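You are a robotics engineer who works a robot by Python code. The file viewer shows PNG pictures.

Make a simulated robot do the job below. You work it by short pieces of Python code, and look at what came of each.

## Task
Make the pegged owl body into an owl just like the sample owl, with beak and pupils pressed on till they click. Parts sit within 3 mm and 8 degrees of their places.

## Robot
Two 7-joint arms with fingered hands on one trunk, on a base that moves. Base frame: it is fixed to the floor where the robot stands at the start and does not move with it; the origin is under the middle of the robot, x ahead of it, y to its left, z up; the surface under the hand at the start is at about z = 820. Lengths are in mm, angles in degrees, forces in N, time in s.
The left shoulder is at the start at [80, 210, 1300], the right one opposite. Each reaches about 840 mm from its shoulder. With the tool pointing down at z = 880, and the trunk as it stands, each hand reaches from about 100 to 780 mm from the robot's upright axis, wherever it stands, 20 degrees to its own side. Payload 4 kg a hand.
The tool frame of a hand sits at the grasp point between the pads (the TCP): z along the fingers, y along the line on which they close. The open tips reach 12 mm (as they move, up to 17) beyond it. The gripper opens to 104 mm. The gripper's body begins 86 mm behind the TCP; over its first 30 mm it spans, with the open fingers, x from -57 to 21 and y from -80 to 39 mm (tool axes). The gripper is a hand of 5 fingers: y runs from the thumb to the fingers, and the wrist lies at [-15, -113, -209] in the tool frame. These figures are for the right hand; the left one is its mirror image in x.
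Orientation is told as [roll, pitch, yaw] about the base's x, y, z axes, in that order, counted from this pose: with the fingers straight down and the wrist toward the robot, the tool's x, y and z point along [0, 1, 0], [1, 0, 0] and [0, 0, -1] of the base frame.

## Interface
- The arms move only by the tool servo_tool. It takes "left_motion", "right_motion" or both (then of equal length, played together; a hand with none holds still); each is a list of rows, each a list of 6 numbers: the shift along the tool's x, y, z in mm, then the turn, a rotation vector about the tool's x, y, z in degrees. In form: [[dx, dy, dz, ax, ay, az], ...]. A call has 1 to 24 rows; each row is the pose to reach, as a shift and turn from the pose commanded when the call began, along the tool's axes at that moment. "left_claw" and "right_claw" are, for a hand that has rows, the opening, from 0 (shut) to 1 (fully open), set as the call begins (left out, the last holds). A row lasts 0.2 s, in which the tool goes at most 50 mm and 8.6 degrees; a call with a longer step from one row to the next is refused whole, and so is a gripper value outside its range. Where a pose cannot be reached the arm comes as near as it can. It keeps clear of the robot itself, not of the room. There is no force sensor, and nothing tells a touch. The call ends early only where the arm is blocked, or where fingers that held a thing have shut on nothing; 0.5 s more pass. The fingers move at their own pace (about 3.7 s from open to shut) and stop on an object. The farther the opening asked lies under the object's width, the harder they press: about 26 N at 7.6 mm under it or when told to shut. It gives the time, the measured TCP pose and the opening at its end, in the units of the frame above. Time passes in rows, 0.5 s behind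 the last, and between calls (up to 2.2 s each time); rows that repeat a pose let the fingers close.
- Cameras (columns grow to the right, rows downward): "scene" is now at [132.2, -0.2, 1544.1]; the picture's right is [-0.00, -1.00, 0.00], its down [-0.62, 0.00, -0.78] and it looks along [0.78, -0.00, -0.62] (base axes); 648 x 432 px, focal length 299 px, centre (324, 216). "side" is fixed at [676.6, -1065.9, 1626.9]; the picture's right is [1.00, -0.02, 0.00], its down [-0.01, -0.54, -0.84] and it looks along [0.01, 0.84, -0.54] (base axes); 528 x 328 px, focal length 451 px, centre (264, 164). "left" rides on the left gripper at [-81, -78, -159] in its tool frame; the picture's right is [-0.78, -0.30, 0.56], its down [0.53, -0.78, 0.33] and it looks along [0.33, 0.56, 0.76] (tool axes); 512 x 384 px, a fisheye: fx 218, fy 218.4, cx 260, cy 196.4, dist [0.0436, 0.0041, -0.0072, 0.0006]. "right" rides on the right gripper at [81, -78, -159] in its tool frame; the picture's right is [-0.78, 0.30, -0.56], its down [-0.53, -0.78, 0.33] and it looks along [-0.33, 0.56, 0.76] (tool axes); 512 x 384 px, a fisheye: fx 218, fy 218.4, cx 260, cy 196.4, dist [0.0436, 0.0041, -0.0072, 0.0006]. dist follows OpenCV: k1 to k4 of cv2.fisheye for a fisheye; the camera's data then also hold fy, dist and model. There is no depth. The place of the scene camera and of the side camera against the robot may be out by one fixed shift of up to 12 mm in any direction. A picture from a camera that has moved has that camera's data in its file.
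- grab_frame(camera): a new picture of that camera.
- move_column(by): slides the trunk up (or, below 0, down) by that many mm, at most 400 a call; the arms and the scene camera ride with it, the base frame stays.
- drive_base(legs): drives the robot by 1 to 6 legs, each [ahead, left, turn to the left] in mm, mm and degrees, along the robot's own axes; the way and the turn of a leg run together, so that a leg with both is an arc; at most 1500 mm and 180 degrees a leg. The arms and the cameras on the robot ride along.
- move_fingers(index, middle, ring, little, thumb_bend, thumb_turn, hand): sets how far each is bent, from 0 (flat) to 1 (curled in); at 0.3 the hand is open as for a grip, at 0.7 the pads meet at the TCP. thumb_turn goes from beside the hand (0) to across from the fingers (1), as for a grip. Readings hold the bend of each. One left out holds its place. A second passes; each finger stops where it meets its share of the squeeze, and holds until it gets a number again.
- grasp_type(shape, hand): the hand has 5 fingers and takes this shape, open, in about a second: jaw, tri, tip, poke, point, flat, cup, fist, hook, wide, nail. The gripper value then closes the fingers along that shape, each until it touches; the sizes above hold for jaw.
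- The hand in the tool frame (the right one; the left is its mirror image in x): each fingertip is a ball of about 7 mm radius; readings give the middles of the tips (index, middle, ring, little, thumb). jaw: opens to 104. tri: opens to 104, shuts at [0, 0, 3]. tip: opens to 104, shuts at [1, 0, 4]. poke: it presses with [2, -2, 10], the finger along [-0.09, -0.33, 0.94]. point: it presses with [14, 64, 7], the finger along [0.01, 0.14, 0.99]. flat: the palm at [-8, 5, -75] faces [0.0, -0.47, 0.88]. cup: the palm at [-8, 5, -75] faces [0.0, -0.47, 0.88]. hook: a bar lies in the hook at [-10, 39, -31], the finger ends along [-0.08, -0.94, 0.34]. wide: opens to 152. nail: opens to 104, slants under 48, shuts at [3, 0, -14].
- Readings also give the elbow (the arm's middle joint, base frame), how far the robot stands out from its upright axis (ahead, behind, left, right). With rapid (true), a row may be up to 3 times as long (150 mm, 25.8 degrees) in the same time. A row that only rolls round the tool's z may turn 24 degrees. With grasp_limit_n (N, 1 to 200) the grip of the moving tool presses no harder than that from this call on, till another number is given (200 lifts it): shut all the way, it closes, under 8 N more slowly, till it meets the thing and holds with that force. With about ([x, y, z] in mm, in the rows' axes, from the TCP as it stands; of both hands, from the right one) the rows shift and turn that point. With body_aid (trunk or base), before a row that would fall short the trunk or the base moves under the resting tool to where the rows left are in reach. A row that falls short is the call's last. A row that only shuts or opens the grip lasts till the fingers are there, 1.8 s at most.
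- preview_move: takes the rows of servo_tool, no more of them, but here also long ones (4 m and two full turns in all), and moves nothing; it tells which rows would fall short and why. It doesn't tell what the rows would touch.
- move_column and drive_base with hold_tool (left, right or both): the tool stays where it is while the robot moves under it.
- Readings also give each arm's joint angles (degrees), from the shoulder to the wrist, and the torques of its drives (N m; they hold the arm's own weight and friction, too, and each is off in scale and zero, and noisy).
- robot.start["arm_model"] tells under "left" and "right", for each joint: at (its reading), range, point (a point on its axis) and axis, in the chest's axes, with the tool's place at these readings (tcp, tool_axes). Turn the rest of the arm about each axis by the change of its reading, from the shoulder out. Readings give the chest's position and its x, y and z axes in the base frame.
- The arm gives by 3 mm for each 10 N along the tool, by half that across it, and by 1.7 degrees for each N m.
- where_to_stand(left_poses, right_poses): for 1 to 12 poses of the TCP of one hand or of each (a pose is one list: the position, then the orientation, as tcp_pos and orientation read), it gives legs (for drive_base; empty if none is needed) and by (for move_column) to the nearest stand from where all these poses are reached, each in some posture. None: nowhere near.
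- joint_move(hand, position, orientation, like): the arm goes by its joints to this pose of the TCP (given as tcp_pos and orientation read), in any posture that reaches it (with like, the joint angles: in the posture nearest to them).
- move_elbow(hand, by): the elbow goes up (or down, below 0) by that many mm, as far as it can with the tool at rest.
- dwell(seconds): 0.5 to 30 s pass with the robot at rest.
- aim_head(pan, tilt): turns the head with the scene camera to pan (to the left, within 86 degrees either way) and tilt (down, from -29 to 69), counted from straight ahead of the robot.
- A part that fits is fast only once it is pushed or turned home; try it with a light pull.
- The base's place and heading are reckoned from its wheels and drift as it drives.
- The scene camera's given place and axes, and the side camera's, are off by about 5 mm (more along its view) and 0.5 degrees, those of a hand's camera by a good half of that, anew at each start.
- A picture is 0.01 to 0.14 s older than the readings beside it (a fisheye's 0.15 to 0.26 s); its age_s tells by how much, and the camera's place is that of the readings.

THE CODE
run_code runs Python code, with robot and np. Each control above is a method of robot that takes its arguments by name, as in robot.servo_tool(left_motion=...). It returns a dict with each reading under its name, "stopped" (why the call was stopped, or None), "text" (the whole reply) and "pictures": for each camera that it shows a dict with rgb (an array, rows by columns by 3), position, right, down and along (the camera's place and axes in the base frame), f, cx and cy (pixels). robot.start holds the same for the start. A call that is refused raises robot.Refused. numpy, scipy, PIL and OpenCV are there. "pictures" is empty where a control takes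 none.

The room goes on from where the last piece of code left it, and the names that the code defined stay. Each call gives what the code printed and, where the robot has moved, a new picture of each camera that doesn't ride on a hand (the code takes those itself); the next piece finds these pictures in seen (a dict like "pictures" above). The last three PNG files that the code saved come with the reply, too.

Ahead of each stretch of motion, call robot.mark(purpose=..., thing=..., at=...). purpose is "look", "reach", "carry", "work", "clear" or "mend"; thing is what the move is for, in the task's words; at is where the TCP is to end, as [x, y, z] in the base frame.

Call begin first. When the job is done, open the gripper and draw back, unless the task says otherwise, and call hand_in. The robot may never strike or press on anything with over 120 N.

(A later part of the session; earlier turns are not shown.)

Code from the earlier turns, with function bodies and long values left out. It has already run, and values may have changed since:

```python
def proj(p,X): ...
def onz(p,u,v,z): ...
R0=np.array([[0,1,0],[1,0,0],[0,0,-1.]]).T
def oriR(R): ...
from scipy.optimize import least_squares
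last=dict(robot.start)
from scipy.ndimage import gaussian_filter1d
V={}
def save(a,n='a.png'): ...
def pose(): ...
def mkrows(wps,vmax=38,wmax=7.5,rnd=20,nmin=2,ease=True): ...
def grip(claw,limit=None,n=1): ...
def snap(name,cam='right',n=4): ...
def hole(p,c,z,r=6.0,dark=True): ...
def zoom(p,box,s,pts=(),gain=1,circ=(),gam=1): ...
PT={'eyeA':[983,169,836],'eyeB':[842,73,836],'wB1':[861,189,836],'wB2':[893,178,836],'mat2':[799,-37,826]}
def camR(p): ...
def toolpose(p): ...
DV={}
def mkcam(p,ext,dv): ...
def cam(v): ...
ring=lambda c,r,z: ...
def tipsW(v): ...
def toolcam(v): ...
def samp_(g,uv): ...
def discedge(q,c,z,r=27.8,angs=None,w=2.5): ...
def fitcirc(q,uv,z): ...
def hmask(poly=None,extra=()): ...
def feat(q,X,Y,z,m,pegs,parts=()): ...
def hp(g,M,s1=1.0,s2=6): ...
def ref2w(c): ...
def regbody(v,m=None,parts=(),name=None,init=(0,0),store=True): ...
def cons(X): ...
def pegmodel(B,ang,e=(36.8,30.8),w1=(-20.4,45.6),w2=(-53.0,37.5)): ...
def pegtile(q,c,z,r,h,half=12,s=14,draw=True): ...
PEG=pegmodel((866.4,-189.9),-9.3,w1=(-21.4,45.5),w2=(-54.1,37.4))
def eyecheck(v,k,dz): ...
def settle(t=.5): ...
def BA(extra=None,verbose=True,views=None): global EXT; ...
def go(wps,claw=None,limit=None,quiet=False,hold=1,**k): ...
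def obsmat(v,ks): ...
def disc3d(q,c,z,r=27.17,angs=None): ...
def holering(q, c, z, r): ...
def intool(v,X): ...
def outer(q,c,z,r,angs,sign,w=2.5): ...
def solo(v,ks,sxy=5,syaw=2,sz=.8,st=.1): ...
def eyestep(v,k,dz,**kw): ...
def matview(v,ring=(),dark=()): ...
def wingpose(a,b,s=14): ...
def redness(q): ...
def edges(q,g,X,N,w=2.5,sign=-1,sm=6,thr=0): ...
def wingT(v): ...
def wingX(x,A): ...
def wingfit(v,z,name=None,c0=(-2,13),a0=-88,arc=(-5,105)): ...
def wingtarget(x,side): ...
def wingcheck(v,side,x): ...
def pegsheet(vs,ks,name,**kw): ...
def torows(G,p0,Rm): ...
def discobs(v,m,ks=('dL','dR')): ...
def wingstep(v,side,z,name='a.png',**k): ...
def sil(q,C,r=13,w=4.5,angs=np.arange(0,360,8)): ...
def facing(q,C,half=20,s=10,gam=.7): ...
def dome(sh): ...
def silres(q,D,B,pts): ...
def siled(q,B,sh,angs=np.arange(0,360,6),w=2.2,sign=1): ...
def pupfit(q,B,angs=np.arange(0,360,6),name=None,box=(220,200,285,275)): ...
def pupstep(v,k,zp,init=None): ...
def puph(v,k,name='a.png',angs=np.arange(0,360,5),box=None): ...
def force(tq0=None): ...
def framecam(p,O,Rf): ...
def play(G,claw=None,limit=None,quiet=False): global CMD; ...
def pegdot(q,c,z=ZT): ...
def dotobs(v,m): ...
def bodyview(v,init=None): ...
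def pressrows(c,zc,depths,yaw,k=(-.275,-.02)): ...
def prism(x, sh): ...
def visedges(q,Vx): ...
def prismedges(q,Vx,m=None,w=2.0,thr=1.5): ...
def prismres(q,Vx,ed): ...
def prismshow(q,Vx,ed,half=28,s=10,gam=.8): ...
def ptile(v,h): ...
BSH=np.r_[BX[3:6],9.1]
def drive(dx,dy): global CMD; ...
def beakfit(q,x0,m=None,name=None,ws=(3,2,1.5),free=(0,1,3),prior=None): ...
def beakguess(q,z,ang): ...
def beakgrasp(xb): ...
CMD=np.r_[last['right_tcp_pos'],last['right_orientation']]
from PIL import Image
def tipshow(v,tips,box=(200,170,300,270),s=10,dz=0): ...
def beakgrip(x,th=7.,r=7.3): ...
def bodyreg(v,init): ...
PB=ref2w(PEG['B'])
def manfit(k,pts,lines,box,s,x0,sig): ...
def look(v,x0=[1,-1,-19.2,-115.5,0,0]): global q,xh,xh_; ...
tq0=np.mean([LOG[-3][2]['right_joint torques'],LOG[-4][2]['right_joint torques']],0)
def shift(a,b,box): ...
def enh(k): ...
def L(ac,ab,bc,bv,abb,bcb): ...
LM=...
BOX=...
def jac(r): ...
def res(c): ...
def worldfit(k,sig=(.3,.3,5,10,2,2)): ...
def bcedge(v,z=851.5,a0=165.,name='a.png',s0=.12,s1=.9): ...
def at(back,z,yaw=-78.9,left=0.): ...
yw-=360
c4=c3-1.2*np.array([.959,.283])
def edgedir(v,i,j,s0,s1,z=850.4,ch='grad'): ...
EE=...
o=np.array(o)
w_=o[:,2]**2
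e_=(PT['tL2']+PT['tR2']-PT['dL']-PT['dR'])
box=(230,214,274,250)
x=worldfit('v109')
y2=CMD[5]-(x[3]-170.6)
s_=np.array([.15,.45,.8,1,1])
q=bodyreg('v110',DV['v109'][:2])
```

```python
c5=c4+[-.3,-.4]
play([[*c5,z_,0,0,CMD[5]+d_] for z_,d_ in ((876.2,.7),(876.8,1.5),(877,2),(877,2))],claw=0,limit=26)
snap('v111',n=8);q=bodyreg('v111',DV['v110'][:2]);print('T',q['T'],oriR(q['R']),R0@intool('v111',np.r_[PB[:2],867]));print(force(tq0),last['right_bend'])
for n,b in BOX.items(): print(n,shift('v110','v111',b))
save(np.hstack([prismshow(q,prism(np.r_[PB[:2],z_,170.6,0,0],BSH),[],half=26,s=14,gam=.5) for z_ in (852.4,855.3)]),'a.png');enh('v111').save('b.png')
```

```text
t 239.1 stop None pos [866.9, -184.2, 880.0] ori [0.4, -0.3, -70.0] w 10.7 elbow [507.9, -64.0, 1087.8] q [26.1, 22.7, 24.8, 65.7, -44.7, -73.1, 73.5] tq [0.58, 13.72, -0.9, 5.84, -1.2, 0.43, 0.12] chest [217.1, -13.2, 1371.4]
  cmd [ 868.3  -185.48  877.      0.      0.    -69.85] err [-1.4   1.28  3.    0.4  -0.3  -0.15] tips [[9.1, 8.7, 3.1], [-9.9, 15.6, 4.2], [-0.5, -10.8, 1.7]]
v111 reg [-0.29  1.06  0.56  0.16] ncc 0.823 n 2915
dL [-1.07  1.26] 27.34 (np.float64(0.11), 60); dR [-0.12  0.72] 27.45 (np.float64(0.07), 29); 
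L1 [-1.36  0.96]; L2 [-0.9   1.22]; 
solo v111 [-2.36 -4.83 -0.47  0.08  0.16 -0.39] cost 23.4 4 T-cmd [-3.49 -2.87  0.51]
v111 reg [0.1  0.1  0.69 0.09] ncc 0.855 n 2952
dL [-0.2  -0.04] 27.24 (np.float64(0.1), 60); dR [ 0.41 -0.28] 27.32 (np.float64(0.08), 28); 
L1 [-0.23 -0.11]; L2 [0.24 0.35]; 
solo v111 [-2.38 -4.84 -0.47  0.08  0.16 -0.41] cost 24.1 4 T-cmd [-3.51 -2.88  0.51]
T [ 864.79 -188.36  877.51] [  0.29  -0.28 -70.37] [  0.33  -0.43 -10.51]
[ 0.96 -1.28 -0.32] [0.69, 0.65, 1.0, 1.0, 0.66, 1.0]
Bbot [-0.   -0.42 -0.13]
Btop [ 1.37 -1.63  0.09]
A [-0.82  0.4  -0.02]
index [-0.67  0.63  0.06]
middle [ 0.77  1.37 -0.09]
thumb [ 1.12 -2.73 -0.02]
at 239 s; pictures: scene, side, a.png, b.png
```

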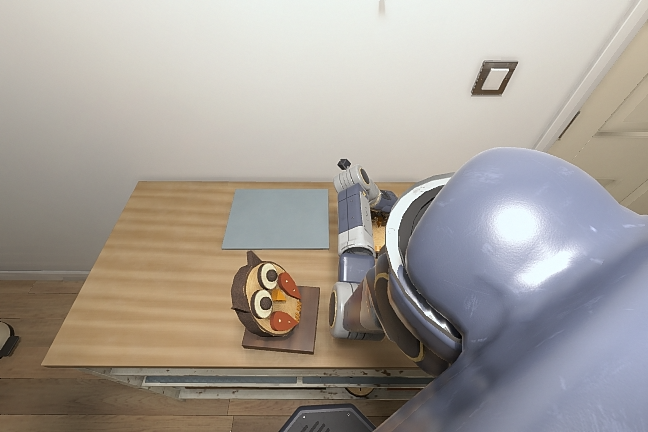

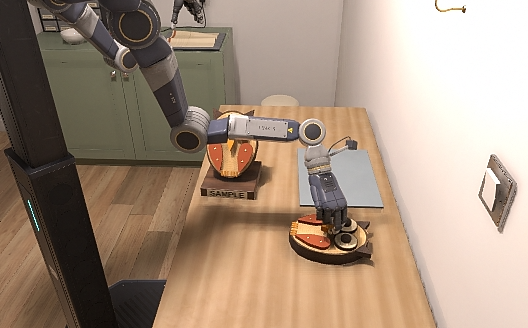

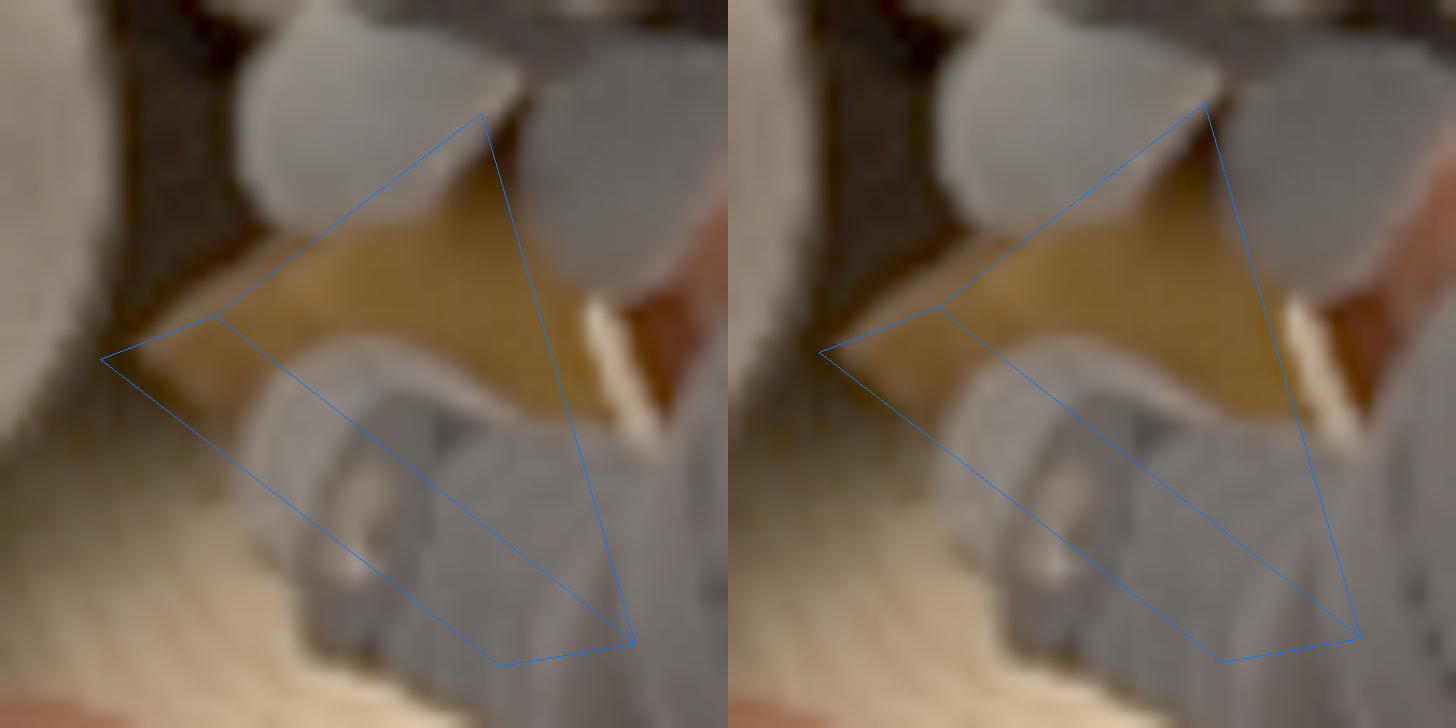

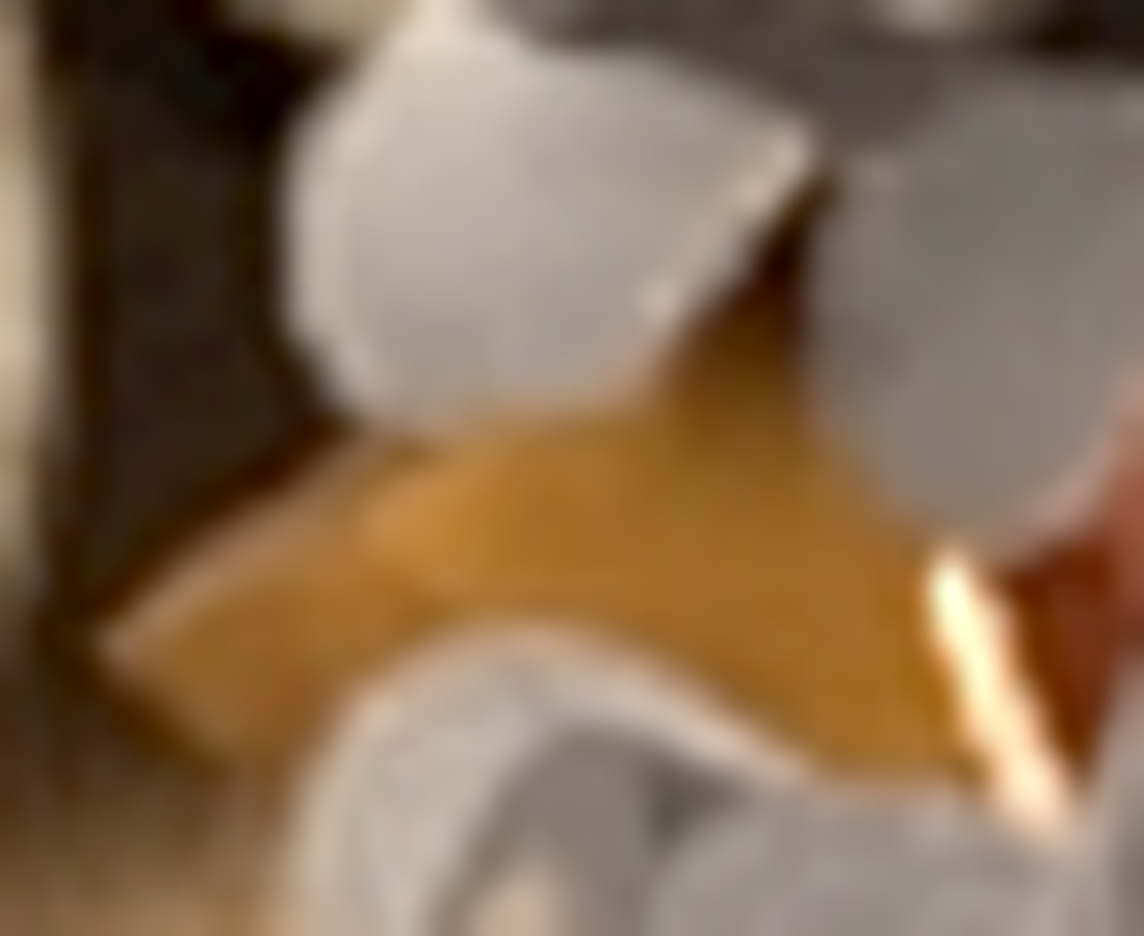

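```python
LM['v111']=L([(930,590),(965,690),(995,780)],[(420,465)],[(400,568),(440,598)],[(215,600)],[(190,570),(340,458)],[(140,695),(215,760)])
x=worldfit('v111',(.4,.4,5,10,8,8))
LM['v110']=L([(820,340),(890,520),(930,660),(975,820)],[(715,305),(540,410),(400,515)],[(360,628),(425,678)],[(210,630)],[(190,595),(370,462)],[(150,725),(225,790)])
x=worldfit('v110',(.4,.4,5,10,8,8))
a=V['v111']['rgb'][box[1]:box[3],box[0]:box[2]].astype(float);g_=a[...,1]/(a[...,0]+1)
save(np.array(Image.fromarray((np.clip((a[...,0]-40)/45,0,1)*255).astype(np.uint8)).resize((44*26,36*26),Image.LANCZOS)),'a.png')
```

```text
v111 [ 864.41 -188.78  855.42  171.83    7.88    0.35] [0.24 0.37 0.7  1.09 1.08 1.08] [-0.3 -0.1  0.2  0.3 -0.  -0.2  0.5  0.6 -0.5 -0.1  0.6 -0.4  0.1  0.9  0.1  1.   0. ]
v110 [ 864.02 -188.6   852.98  168.7     1.22   -0.46] [0.24 0.36 0.61 0.81 0.87 0.93] [ 1.5 -0.6 -0.5 -0.3 -1.9  0.4  0.7  0.1 -0.1  0.1 -0.  -0.4 -0.1  0.4 -1.4  0.6  0.4 -0.2  0.2 -0.1]
at 239 s; pictures: a.png
```

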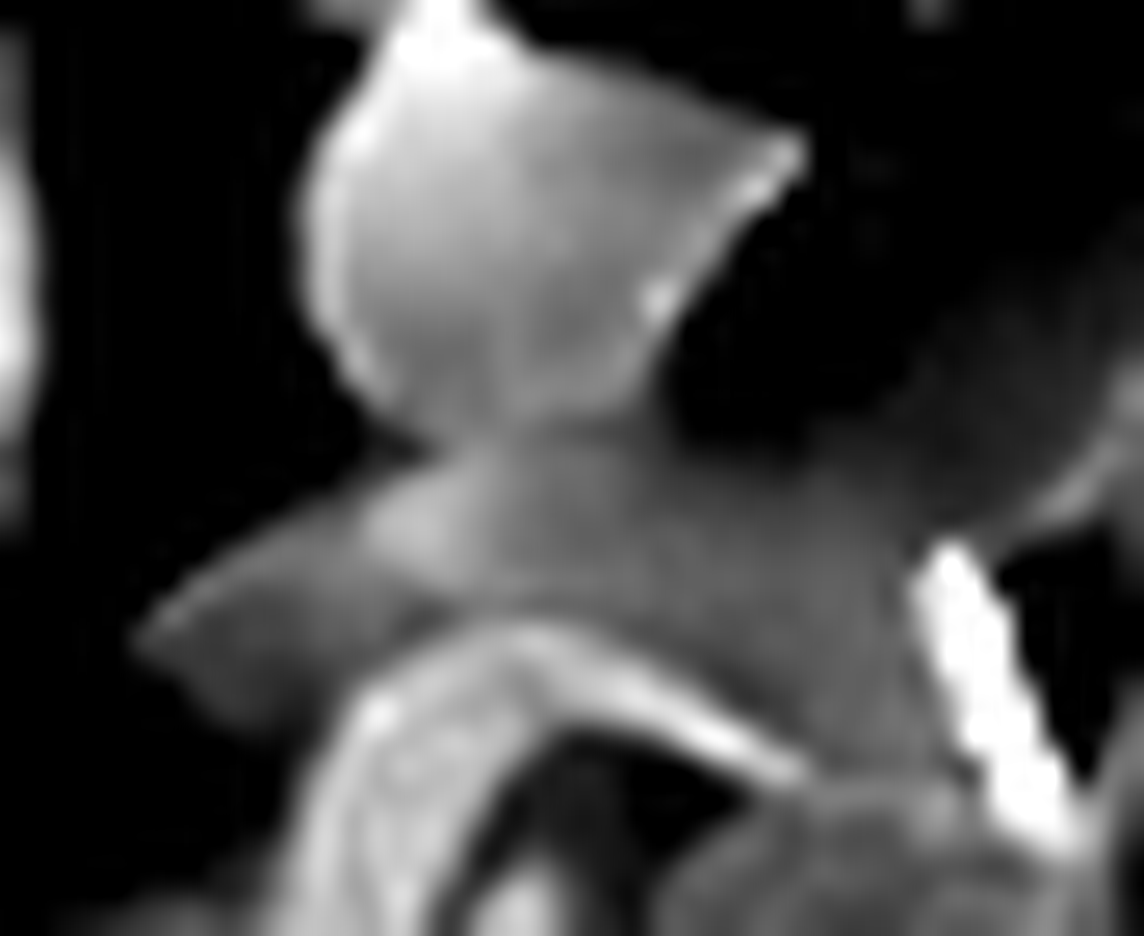

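```python
c6=c5+[-.1,.6];y3=CMD[5]-.3
robot.mark(purpose='work',thing='beak',at=[float(c6[0]),float(c6[1]),872.])
play([[*c6,z_,0,0,y3] for z_ in (876,874.5,873,871.8,870.8)]+[[c6[0]-.3,c6[1],869.8,0,0,y3]],claw=0,limit=12)
snap('v112',n=8);q=bodyreg('v112',DV['v111'][:2]);print('T',q['T'],oriR(q['R']),R0@intool('v112',np.r_[PB[:2],867]));print(force(tq0),last['right_bend'])
save(np.hstack([prismshow(q,prism(np.r_[PB[:2],z_,170.6,0,0],BSH),[],half=26,s=14,gam=.5) for z_ in (850.3,852.4)]),'a.png');enh('v112').save('b.png')
```

```text
t 240.8 stop None pos [868.2, -184.3, 871.6] ori [0.5, -0.5, -70.1] w 12.2 elbow [507.9, -64.0, 1087.8] q [26.2, 22.6, 24.7, 64.5, -45.1, -72.0, 74.5] tq [0.83, 11.11, -0.49, 4.45, -1.03, -0.01, 0.08] chest [217.0, -13.0, 1371.4]
  cmd [ 867.9  -184.88  869.8     0.      0.    -70.15] err [ 0.3   0.58  1.8   0.5  -0.5   0.05] tips [[9.1, 8.7, 3.1], [-9.4, 15.5, 2.3], [-0.5, -12.3, 1.6]]
v112 reg [0.47 0.63 0.31 0.26] ncc 0.879 n 2834
dL [0.31 0.5 ] 27.13 (np.float64(0.12), 59); dR [1.14 0.6 ] 27.11 (np.float64(0.11), 27); 
L1 [0.1  0.16]; L2 [0.67 0.32]; 
solo v112 [-2.95 -5.15  0.16  0.    0.13 -0.41] cost 11.5 4 T-cmd [-3.13 -3.03  1.85]
v112 reg [-0.11  0.21  0.34 -0.18] ncc 0.88 n 2833
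dL [-0.14 -0.11] 27.15 (np.float64(0.1), 59); dR [ 0.19 -0.03] 27.2 (np.float64(0.12), 27); 
L1 [-0.23 -0.11]; L2 [0.24 0.27]; 
solo v112 [-2.92 -5.14  0.18  0.01  0.12 -0.38] cost 10.3 4 T-cmd [-3.1  -3.02  1.87]
T [ 864.8  -187.89  871.67] [  0.38  -0.44 -70.35] [ 0.78 -0.58 -4.68]
[-0.26 -1.78 -3.63] [0.7, 0.65, 1.0, 1.0, 0.66, 1.0]
at 241 s; pictures: scene, side, a.png, b.png
```

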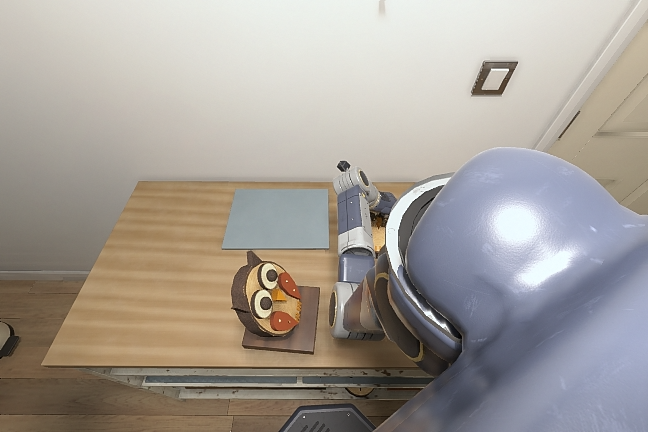

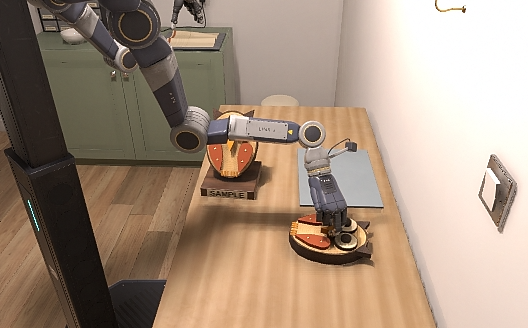

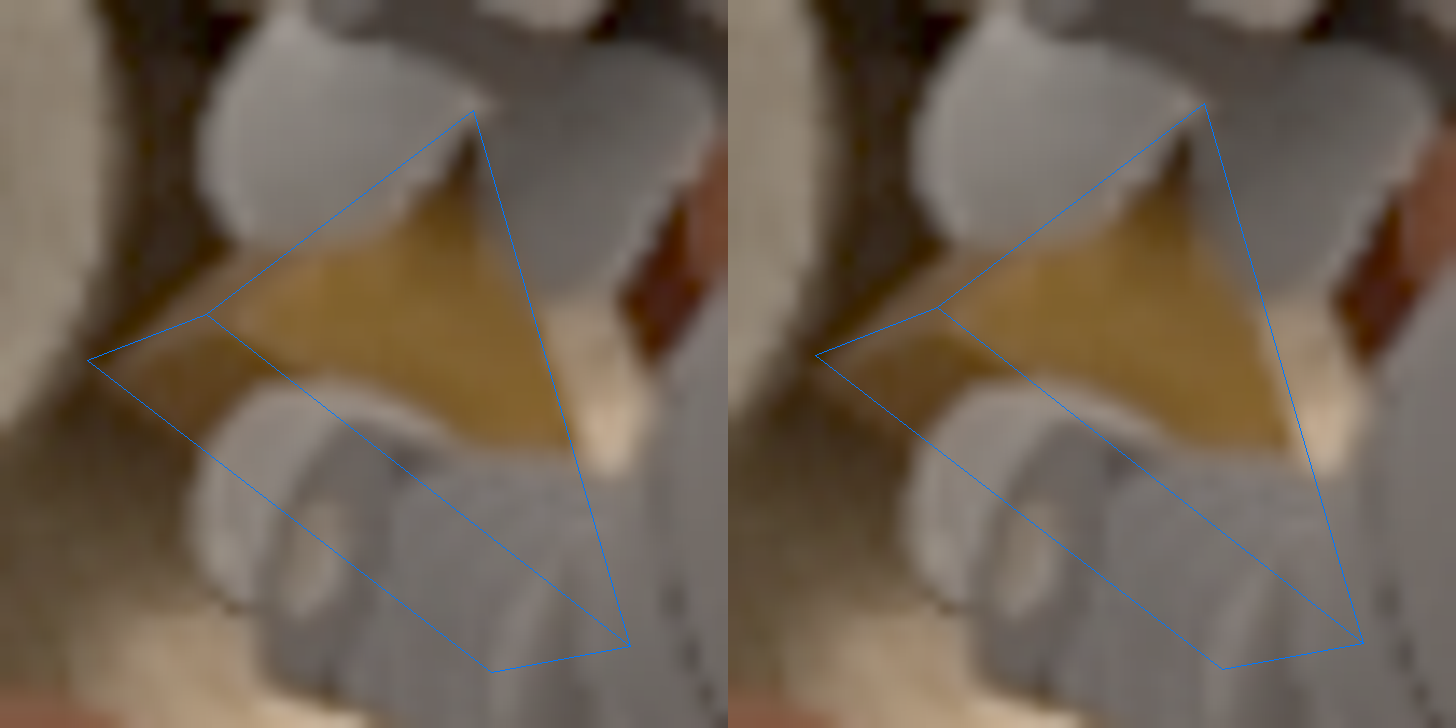

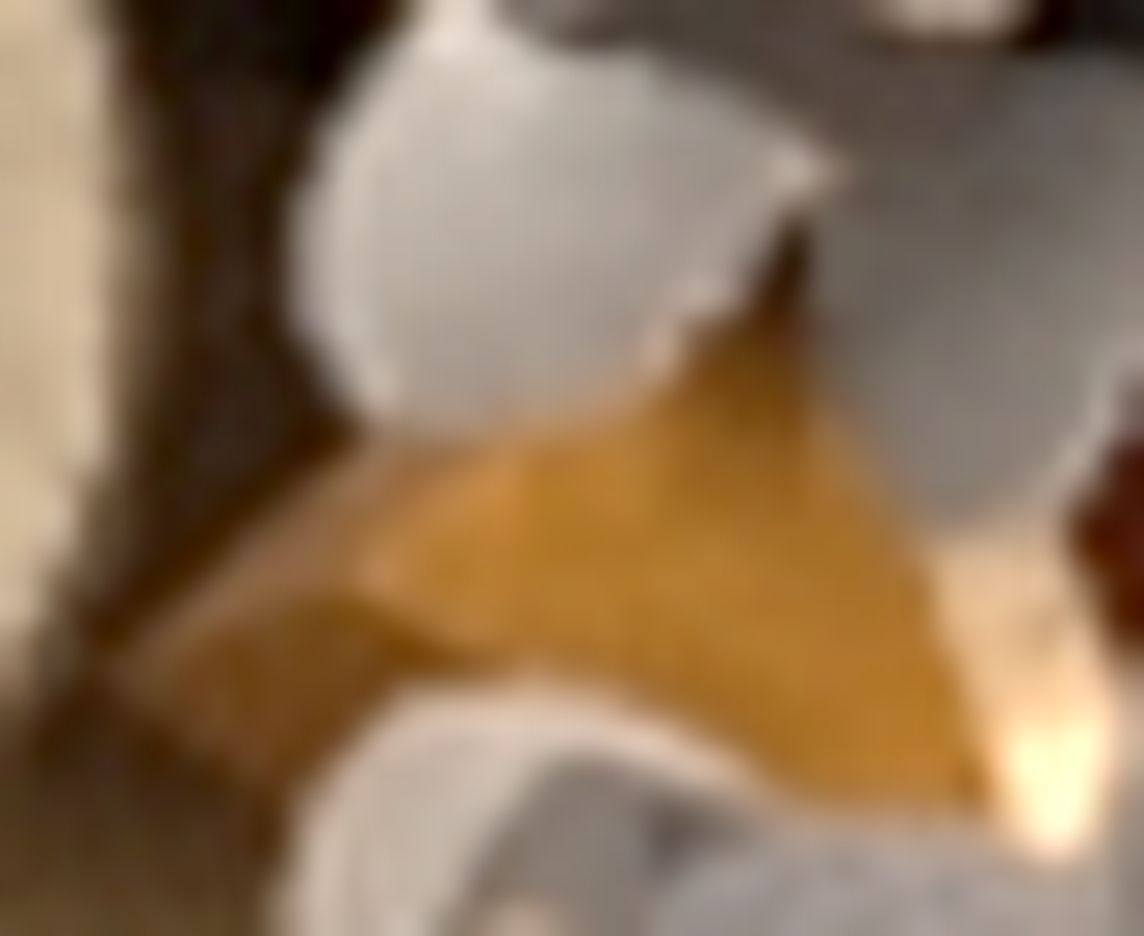

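```python
LM['v112']=L([(928,570),(962,680),(1003,790)],[(425,490)],[(385,612),(445,652)],[(235,628)],[(190,592),(340,462)],[(160,722),(235,783)])
x=worldfit('v112',(.3,.3,5,10,8,8))
```

```text
v112 [ 864.35 -188.75  849.79  174.8     3.6    -0.64] [0.21 0.29 0.6  1.02 1.04 1.08] [-0.5  0.3  0.3  0.6 -0.  -0.3  0.7  0.1 -0.6 -0.2  0.6 -0.7  0.3 -0.2  0.4  0.4 -0.1]
at 241 s; pictures: none, as the robot has not moved
```

```python
y4=y3-3.7;c7=c6+[0,.3]
play([[*c7,z_,0,0,y3+t_*(y4-y3)] for z_,t_ in zip((871.8,873.6,875,875.5,875.5),(0,.3,.7,1,1))])
snap('v113',n=8);q=bodyreg('v113',DV['v112'][:2]);print('T',q['T'],oriR(q['R']),R0@intool('v113',np.r_[PB[:2],867]));print(force(tq0),last['right_bend'])
for n,b in BOX.items(): print(n,shift('v112','v113',b))
save(np.hstack([prismshow(q,prism(np.r_[PB[:2],z_,170.6,0,0],BSH),[],half=26,s=14,gam=.5) for z_ in (850.3,854)]),'a.png');enh('v113').save('b.png')
```

```text
t 242.2 stop None pos [867.4, -185.3, 874.7] ori [0.3, 0.0, -73.9] w 8.9 elbow [519.4, -60.5, 1089.8] q [26.2, 24.2, 25.2, 63.4, -46.0, -74.7, 77.3] tq [0.24, 17.97, -1.47, 7.59, -1.74, 0.6, 0.11] chest [218.0, -13.1, 1370.4]
  cmd [ 868.2  -184.58  875.5     0.      0.    -73.85] err [-0.8  -0.72 -0.8   0.3   0.   -0.05] tips [[9.0, 9.5, 4.6], [-9.3, 14.6, 4.6], [0.5, -12.4, 3.2]]
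v113 reg [ 0.74 -3.58  1.41 -1.95] ncc 0.843 n 2843
dL [ 0.54 -4.17] 27.44 (np.float64(0.12), 59); 
L1 [ 0.47 -2.86]; L2 [ 0.63 -2.18]; 
solo v113 [-3.   -2.2  -0.8  -0.01  0.04  1.13] cost 4.7 3 T-cmd [-2.55 -2.1  -1.37]
v113 reg [ 0.6  -0.09  0.85 -0.34] ncc 0.868 n 2750
dL [ 0.11 -0.06] 27.32 (np.float64(0.11), 59); dR [ 0.75 -0.65] 27.43 (np.float64(0.16), 28); 
L1 [-0.21  0.02]; L2 [0.14 0.03]; 
solo v113 [-3.41 -2.45 -1.57  0.09  0.16  0.9 ] cost 16.2 4 T-cmd [-2.96 -2.35 -2.15]
T [ 865.25 -186.93  873.35] [  0.28   0.13 -72.99] [ 1.65 -1.24 -6.34]
[ 0.62 -0.52  6.23] [0.68, 0.63, 1.0, 1.0, 0.67, 1.0]
Bbot [ 0.07  0.24 -0.02]
Btop [-1.46  0.68  0.02]
A [-0.13  0.36 -0.01]
index [-0.02  0.09 -0.01]
middle [-0.01  0.19  0.02]
thumb [ 0.25 -0.58 -0.02]
at 242 s; pictures: scene, side, a.png, b.png
```

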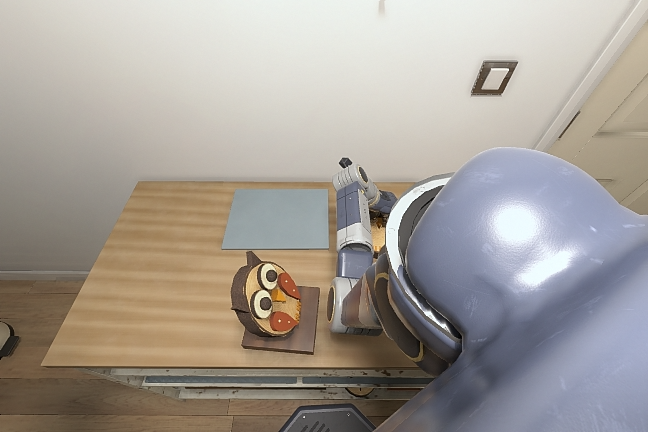

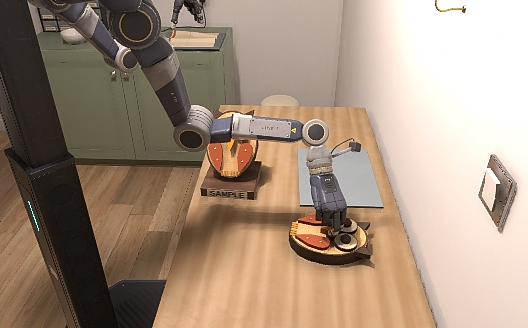

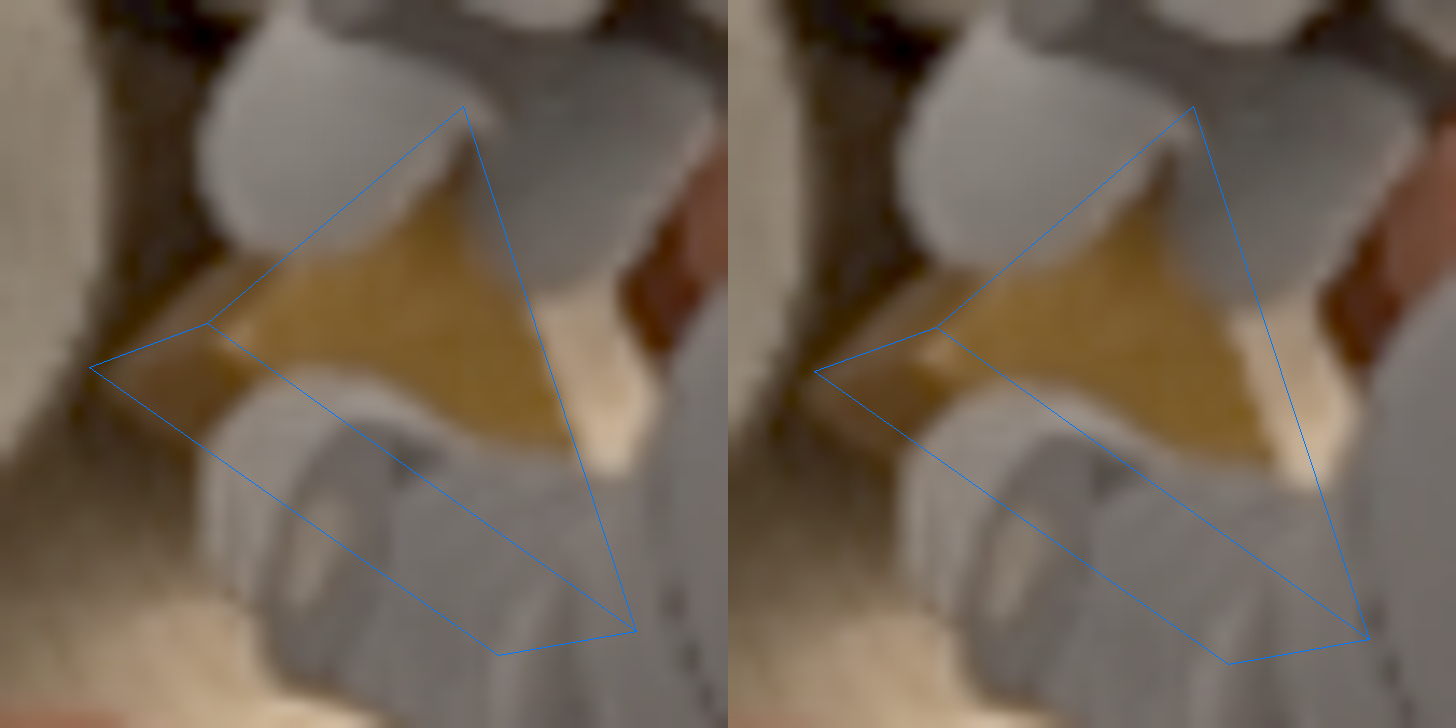

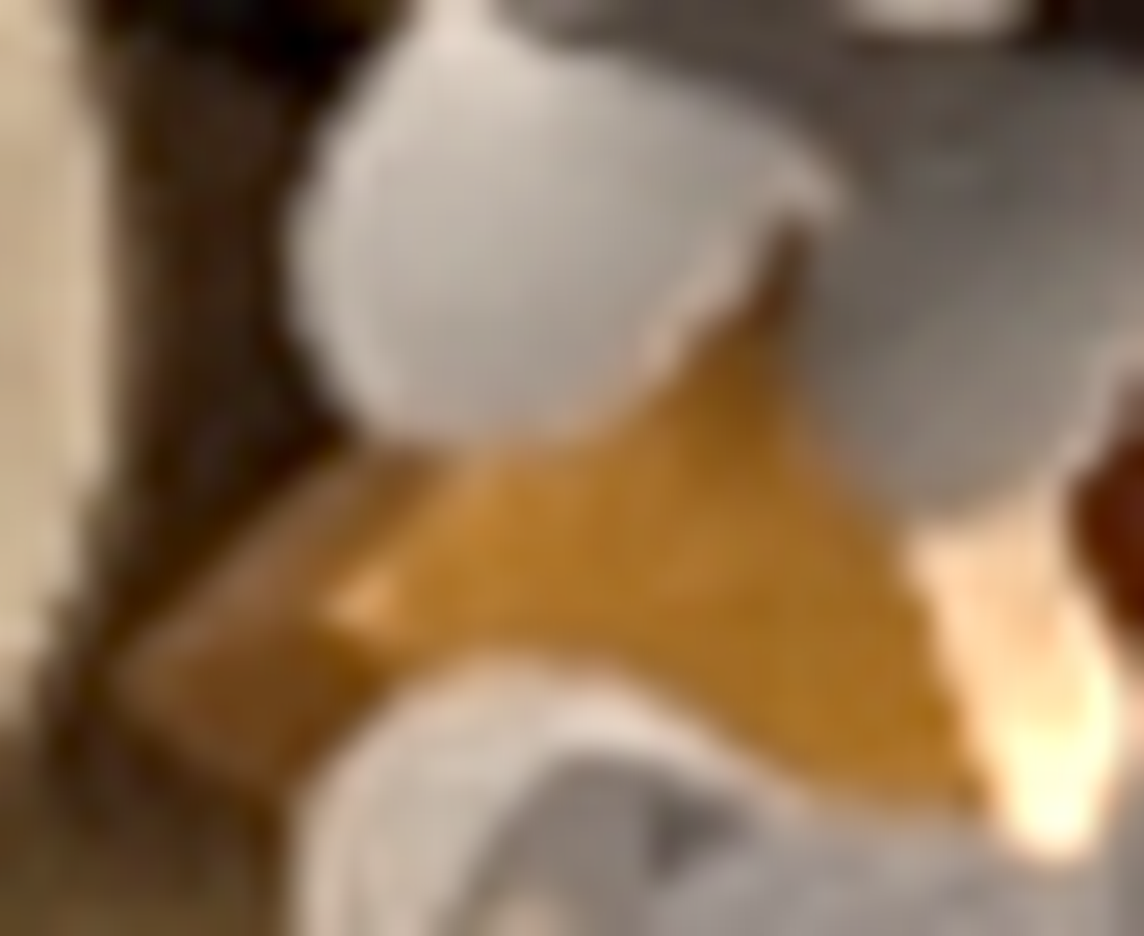

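```python
LM['v113']=L([(912,570),(950,680),(990,790)],[(420,515)],[(365,645)],[(225,645)],[(190,600),(330,480)],[(160,732),(235,788)])
x=worldfit('v113',(.3,.3,5,10,8,8));x=worldfit('v113',(.5,.5,.3,10,1,1))
snap('sd113','side',12)
for b in [(355,215,375,232),(355,243,375,262),(287,218,300,245)]: print(shift('sd107','sd113',b))
save(np.hstack([zoom(V[k],(305,205,355,255),14,gam=.7) for k in ('sd107','sd113')]),'b.png')
```

```text
v113 [ 864.17 -188.65  849.92  173.24    0.05   -0.94] [0.22 0.28 0.64 1.04 1.26 1.14] [-0.1  0.2  0.1  0.1 -0.2  0.  -0.2 -1.2  0.1  0.7 -1.3  0.6 -0.2  0.3  0.  -0.1]
v113 [ 864.18 -188.11  850.87  172.34   -0.23   -0.25] [0.23 0.26 0.28 1.   0.75 0.77] [ 0.3  0.4  0.2 -0.1 -0.3  0.3  0.  -0.4 -0.   0.5 -0.8  1.5 -0.4  0.2 -0.2 -0.2]
[0.3  0.8  0.02]
[-0.15  0.86  0.  ]
[-0.04  0.32 -0.01]
at 242 s; pictures: b.png
```

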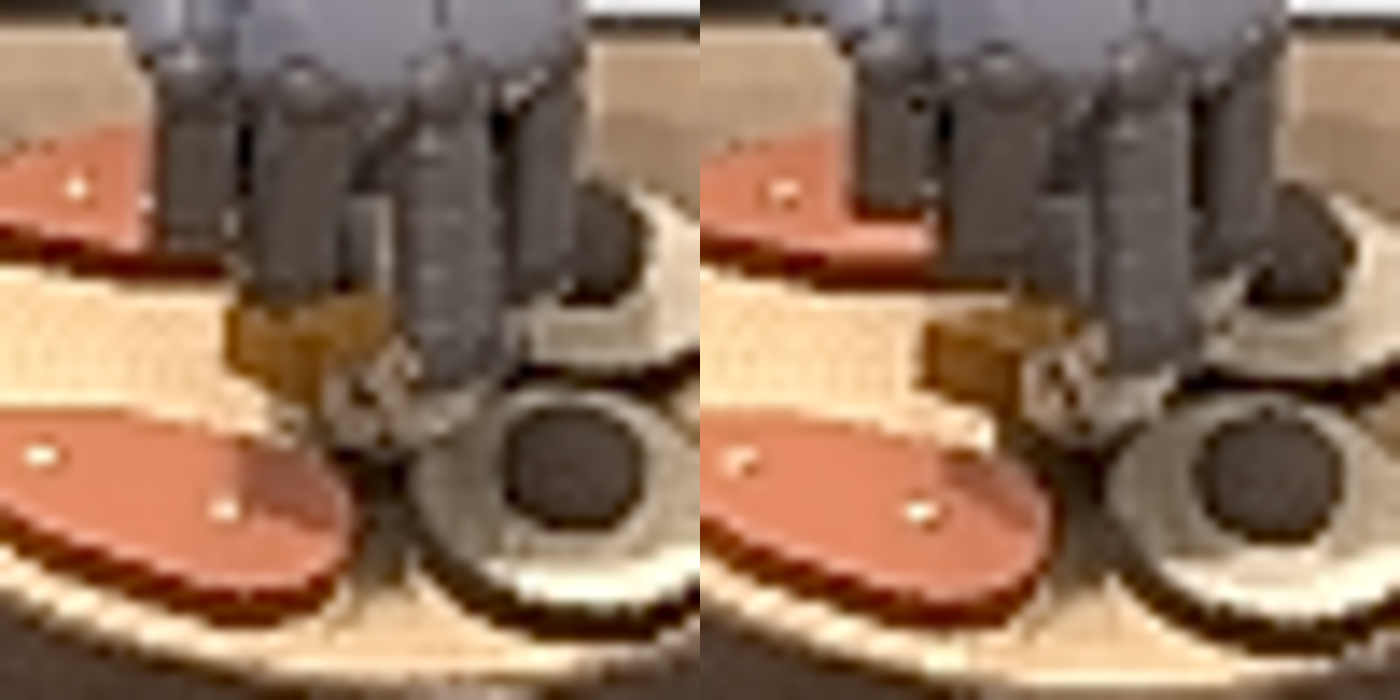

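```python
c8=c7+[-.4,-1.0];y5=y4+1.2
play([[*(c7+c8)/2,873.3,0,0,y4+.6]]+pressrows(c8,871.,[0,3,6.5,9.5,12,13],y5,k=(-.22,.05)))
snap('v114',n=8);q=bodyreg('v114',DV['v113'][:2]);print('T',q['T'],oriR(q['R']),R0@intool('v114',np.r_[PB[:2],867]));print(force(tq0),last['right_bend'])
save(np.hstack([prismshow(q,prism(np.r_[PB[:2],850.2,a_,0,0],BSH),[],half=26,s=14,gam=.5) for a_ in (170.6,174)]),'a.png');enh('v114').save('b.png')
```

```text
t 243.9 stop None pos [867.3, -185.8, 870.4] ori [0.7, -0.6, -72.6] w 11.5 elbow [516.7, -64.1, 1087.0] q [26.4, 23.8, 24.9, 62.3, -46.3, -72.5, 77.6] tq [0.88, 5.16, 0.38, 0.36, 1.21, -0.26, -0.06] chest [215.1, -13.7, 1370.8]
  cmd [ 864.94 -184.93  858.      0.      0.    -72.65] err [ 2.36 -0.87 12.4   0.7  -0.6   0.05] tips [[8.6, 7.7, 3.4], [-9.1, 15.7, 3.0], [0.7, -11.9, 1.6]]
v114 reg [ 0.08 -0.07  0.36 -1.15] ncc 0.861 n 2703
dL [-0.16 -0.47] 27.23 (np.float64(0.15), 55); dR [-0.24 -0.34] 27.16 (np.float64(0.14), 27); 
L1 [0.35 0.29]; L2 [0.78 1.01]; 
solo v114 [-3.22 -2.53  0.2   0.05  0.16  0.65] cost 14.9 4 T-cmd [ 0.23 -2.06 11.63]
v114 reg [-0.08  0.18  0.51 -0.07] ncc 0.866 n 2727
dL [-0.24 -0.12] 27.23 (np.float64(0.13), 54); dR [ 0.3  -0.15] 27.22 (np.float64(0.16), 27); 
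L1 [-0.13 -0.04]; L2 [0.21 0.27]; 
solo v114 [-3.21 -2.53  0.2   0.06  0.15  0.66] cost 13.6 4 T-cmd [ 0.24 -2.06 11.64]
T [ 865.19 -186.99  869.64] [  0.75  -0.59 -71.93] [ 1.54 -1.2  -2.64]
[  0.88  -0.09 -18.47] [0.7, 0.65, 1.0, 1.0, 0.66, 1.0]
at 244 s; pictures: scene, side, a.png, b.png
```

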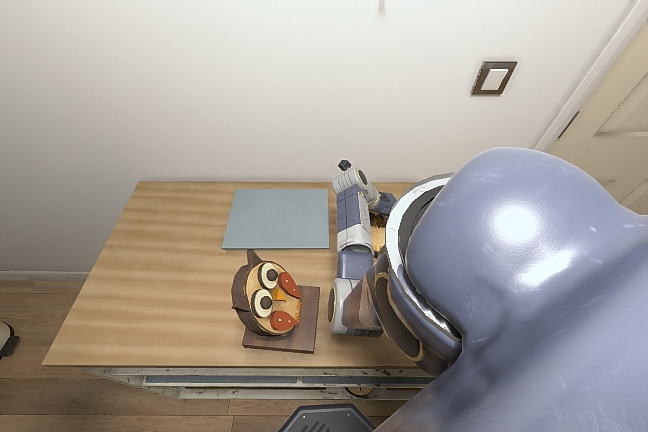

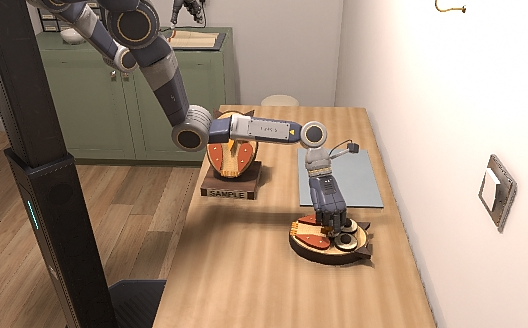

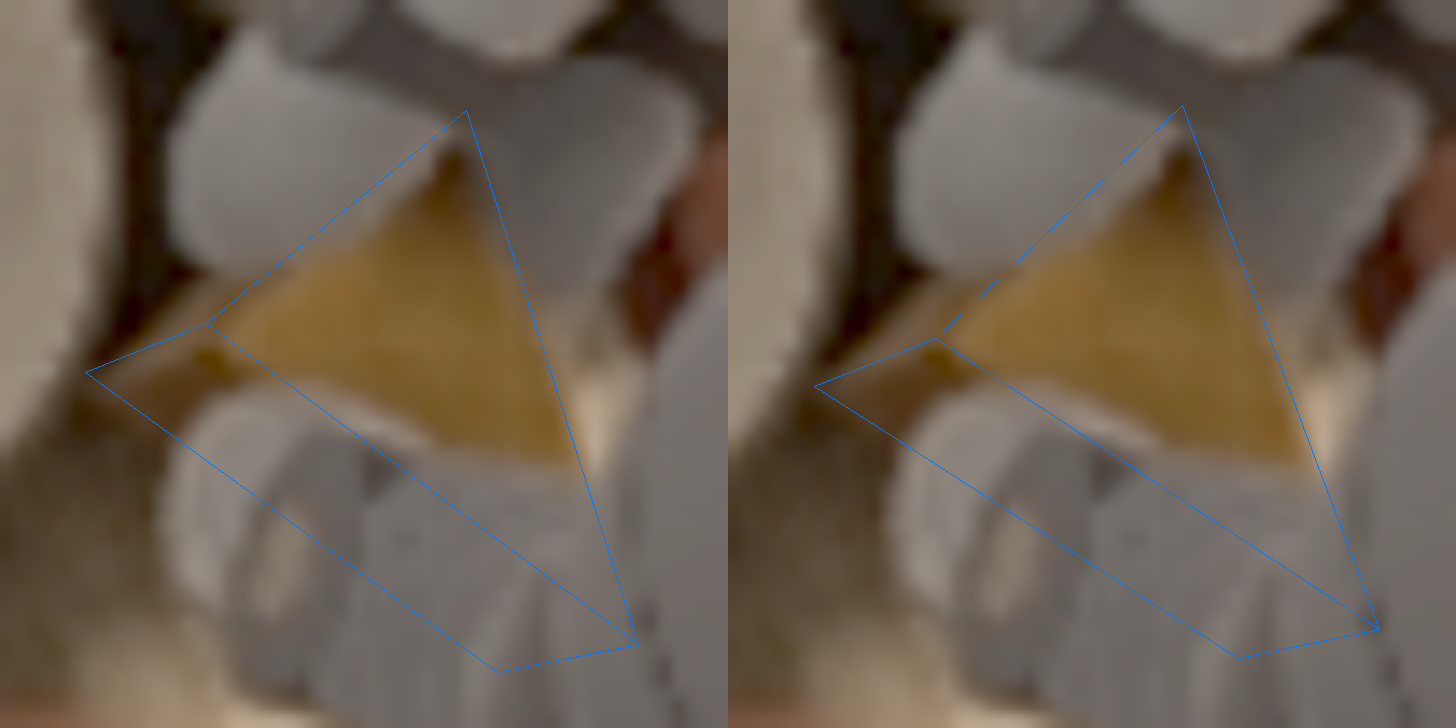

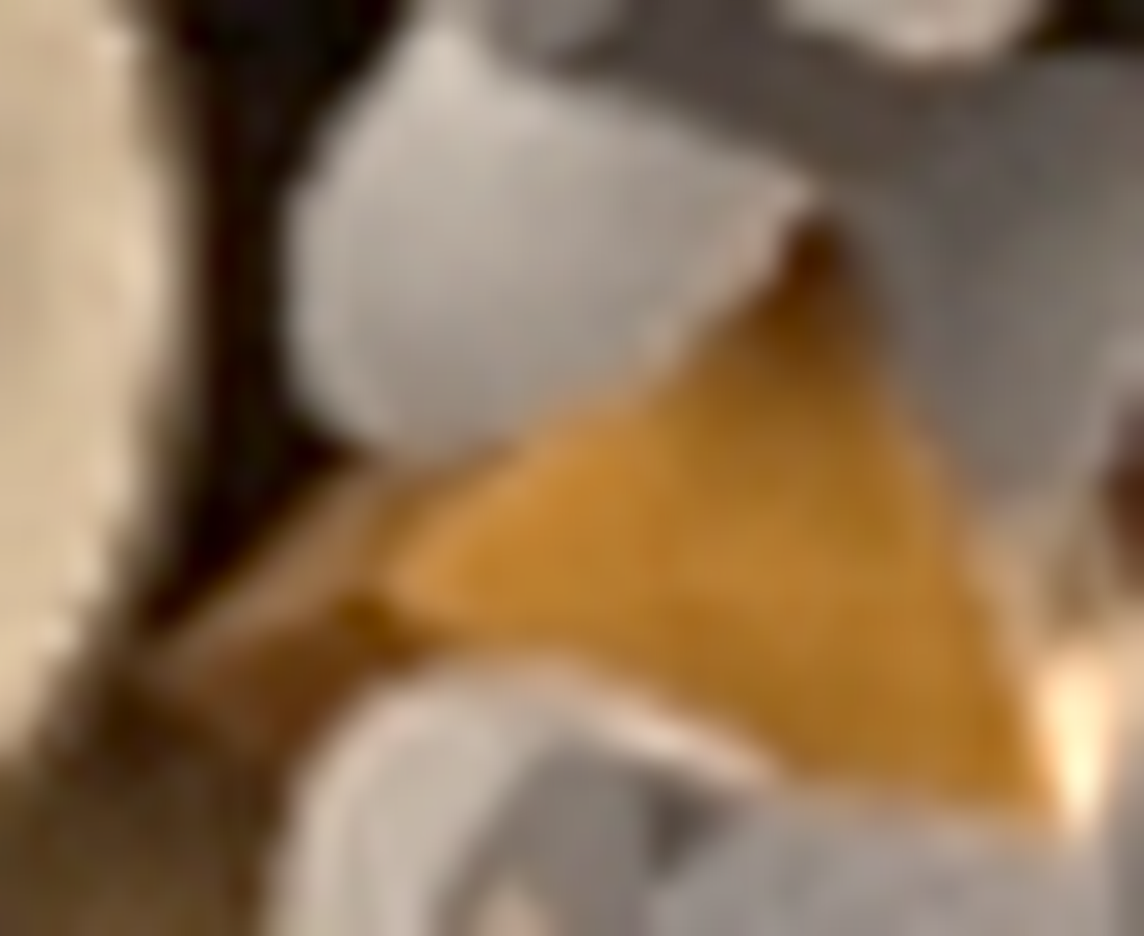

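```python
play(pressrows(c8,871.,[16.5,20,20,14,8,3,0,-1.5,-1.8],y5,k=(-.25,.05)))
snap('v115',n=8);q=bodyreg('v115',DV['v114'][:2]);print('T',q['T'],oriR(q['R']),R0@intool('v115',np.r_[PB[:2],867]));print(force(tq0),last['right_bend'])
save(np.hstack([prismshow(q,prism(np.r_[PB[:2],850.2,a_,0,0],BSH),[],half=26,s=14,gam=.5) for a_ in (170.6,174)]),'a.png');enh('v115').save('b.png')
```

```text
t 246.2 stop None pos [866.9, -184.8, 873.5] ori [0.0, 0.0, -72.7] w 8.9 elbow [514.6, -61.7, 1090.0] q [26.4, 24.0, 25.1, 63.4, -45.7, -73.8, 76.1] tq [0.43, 14.77, -0.96, 5.35, -1.04, 0.33, 0.12] chest [216.0, -14.2, 1370.5]
  cmd [ 867.8  -185.58  872.8     0.      0.    -72.65] err [-0.9   0.78  0.7   0.    0.   -0.05] tips [[8.6, 7.7, 3.4], [-9.1, 16.0, 4.3], [-0.3, -11.7, 2.8]]
v115 reg [-1.   -1.9   0.54 -2.  ] ncc 0.874 n 2801
dL [-1.13 -2.24] 27.22 (np.float64(0.09), 59); 
L1 [-1.05 -1.11]; L2 [-0.46 -0.52]; 
solo v115 [-1.62 -1.11 -0.    0.01  0.08  1.01] cost 8.2 3 T-cmd [-2.3  -0.93  0.99]
v115 reg [0.08 0.16 0.61 0.09] ncc 0.875 n 2771
dL [ 0.06 -0.08] 27.2 (np.float64(0.11), 59); dR [-0.03 -0.34] 27.33 (np.float64(0.15), 26); 
L1 [-0.31  0.04]; L2 [0.29 0.03]; 
solo v115 [-1.64 -1.15 -0.2   0.07  0.11  1.04] cost 9.1 4 T-cmd [-2.32 -0.97  0.79]
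T [ 865.49 -186.54  873.59] [  0.14   0.09 -71.64] [ 1.9  -1.62 -6.58]
[ 0.69 -0.65 -0.63] [0.69, 0.63, 1.0, 1.0, 0.67, 1.0]
at 246 s; pictures: scene, side, a.png, b.png
```

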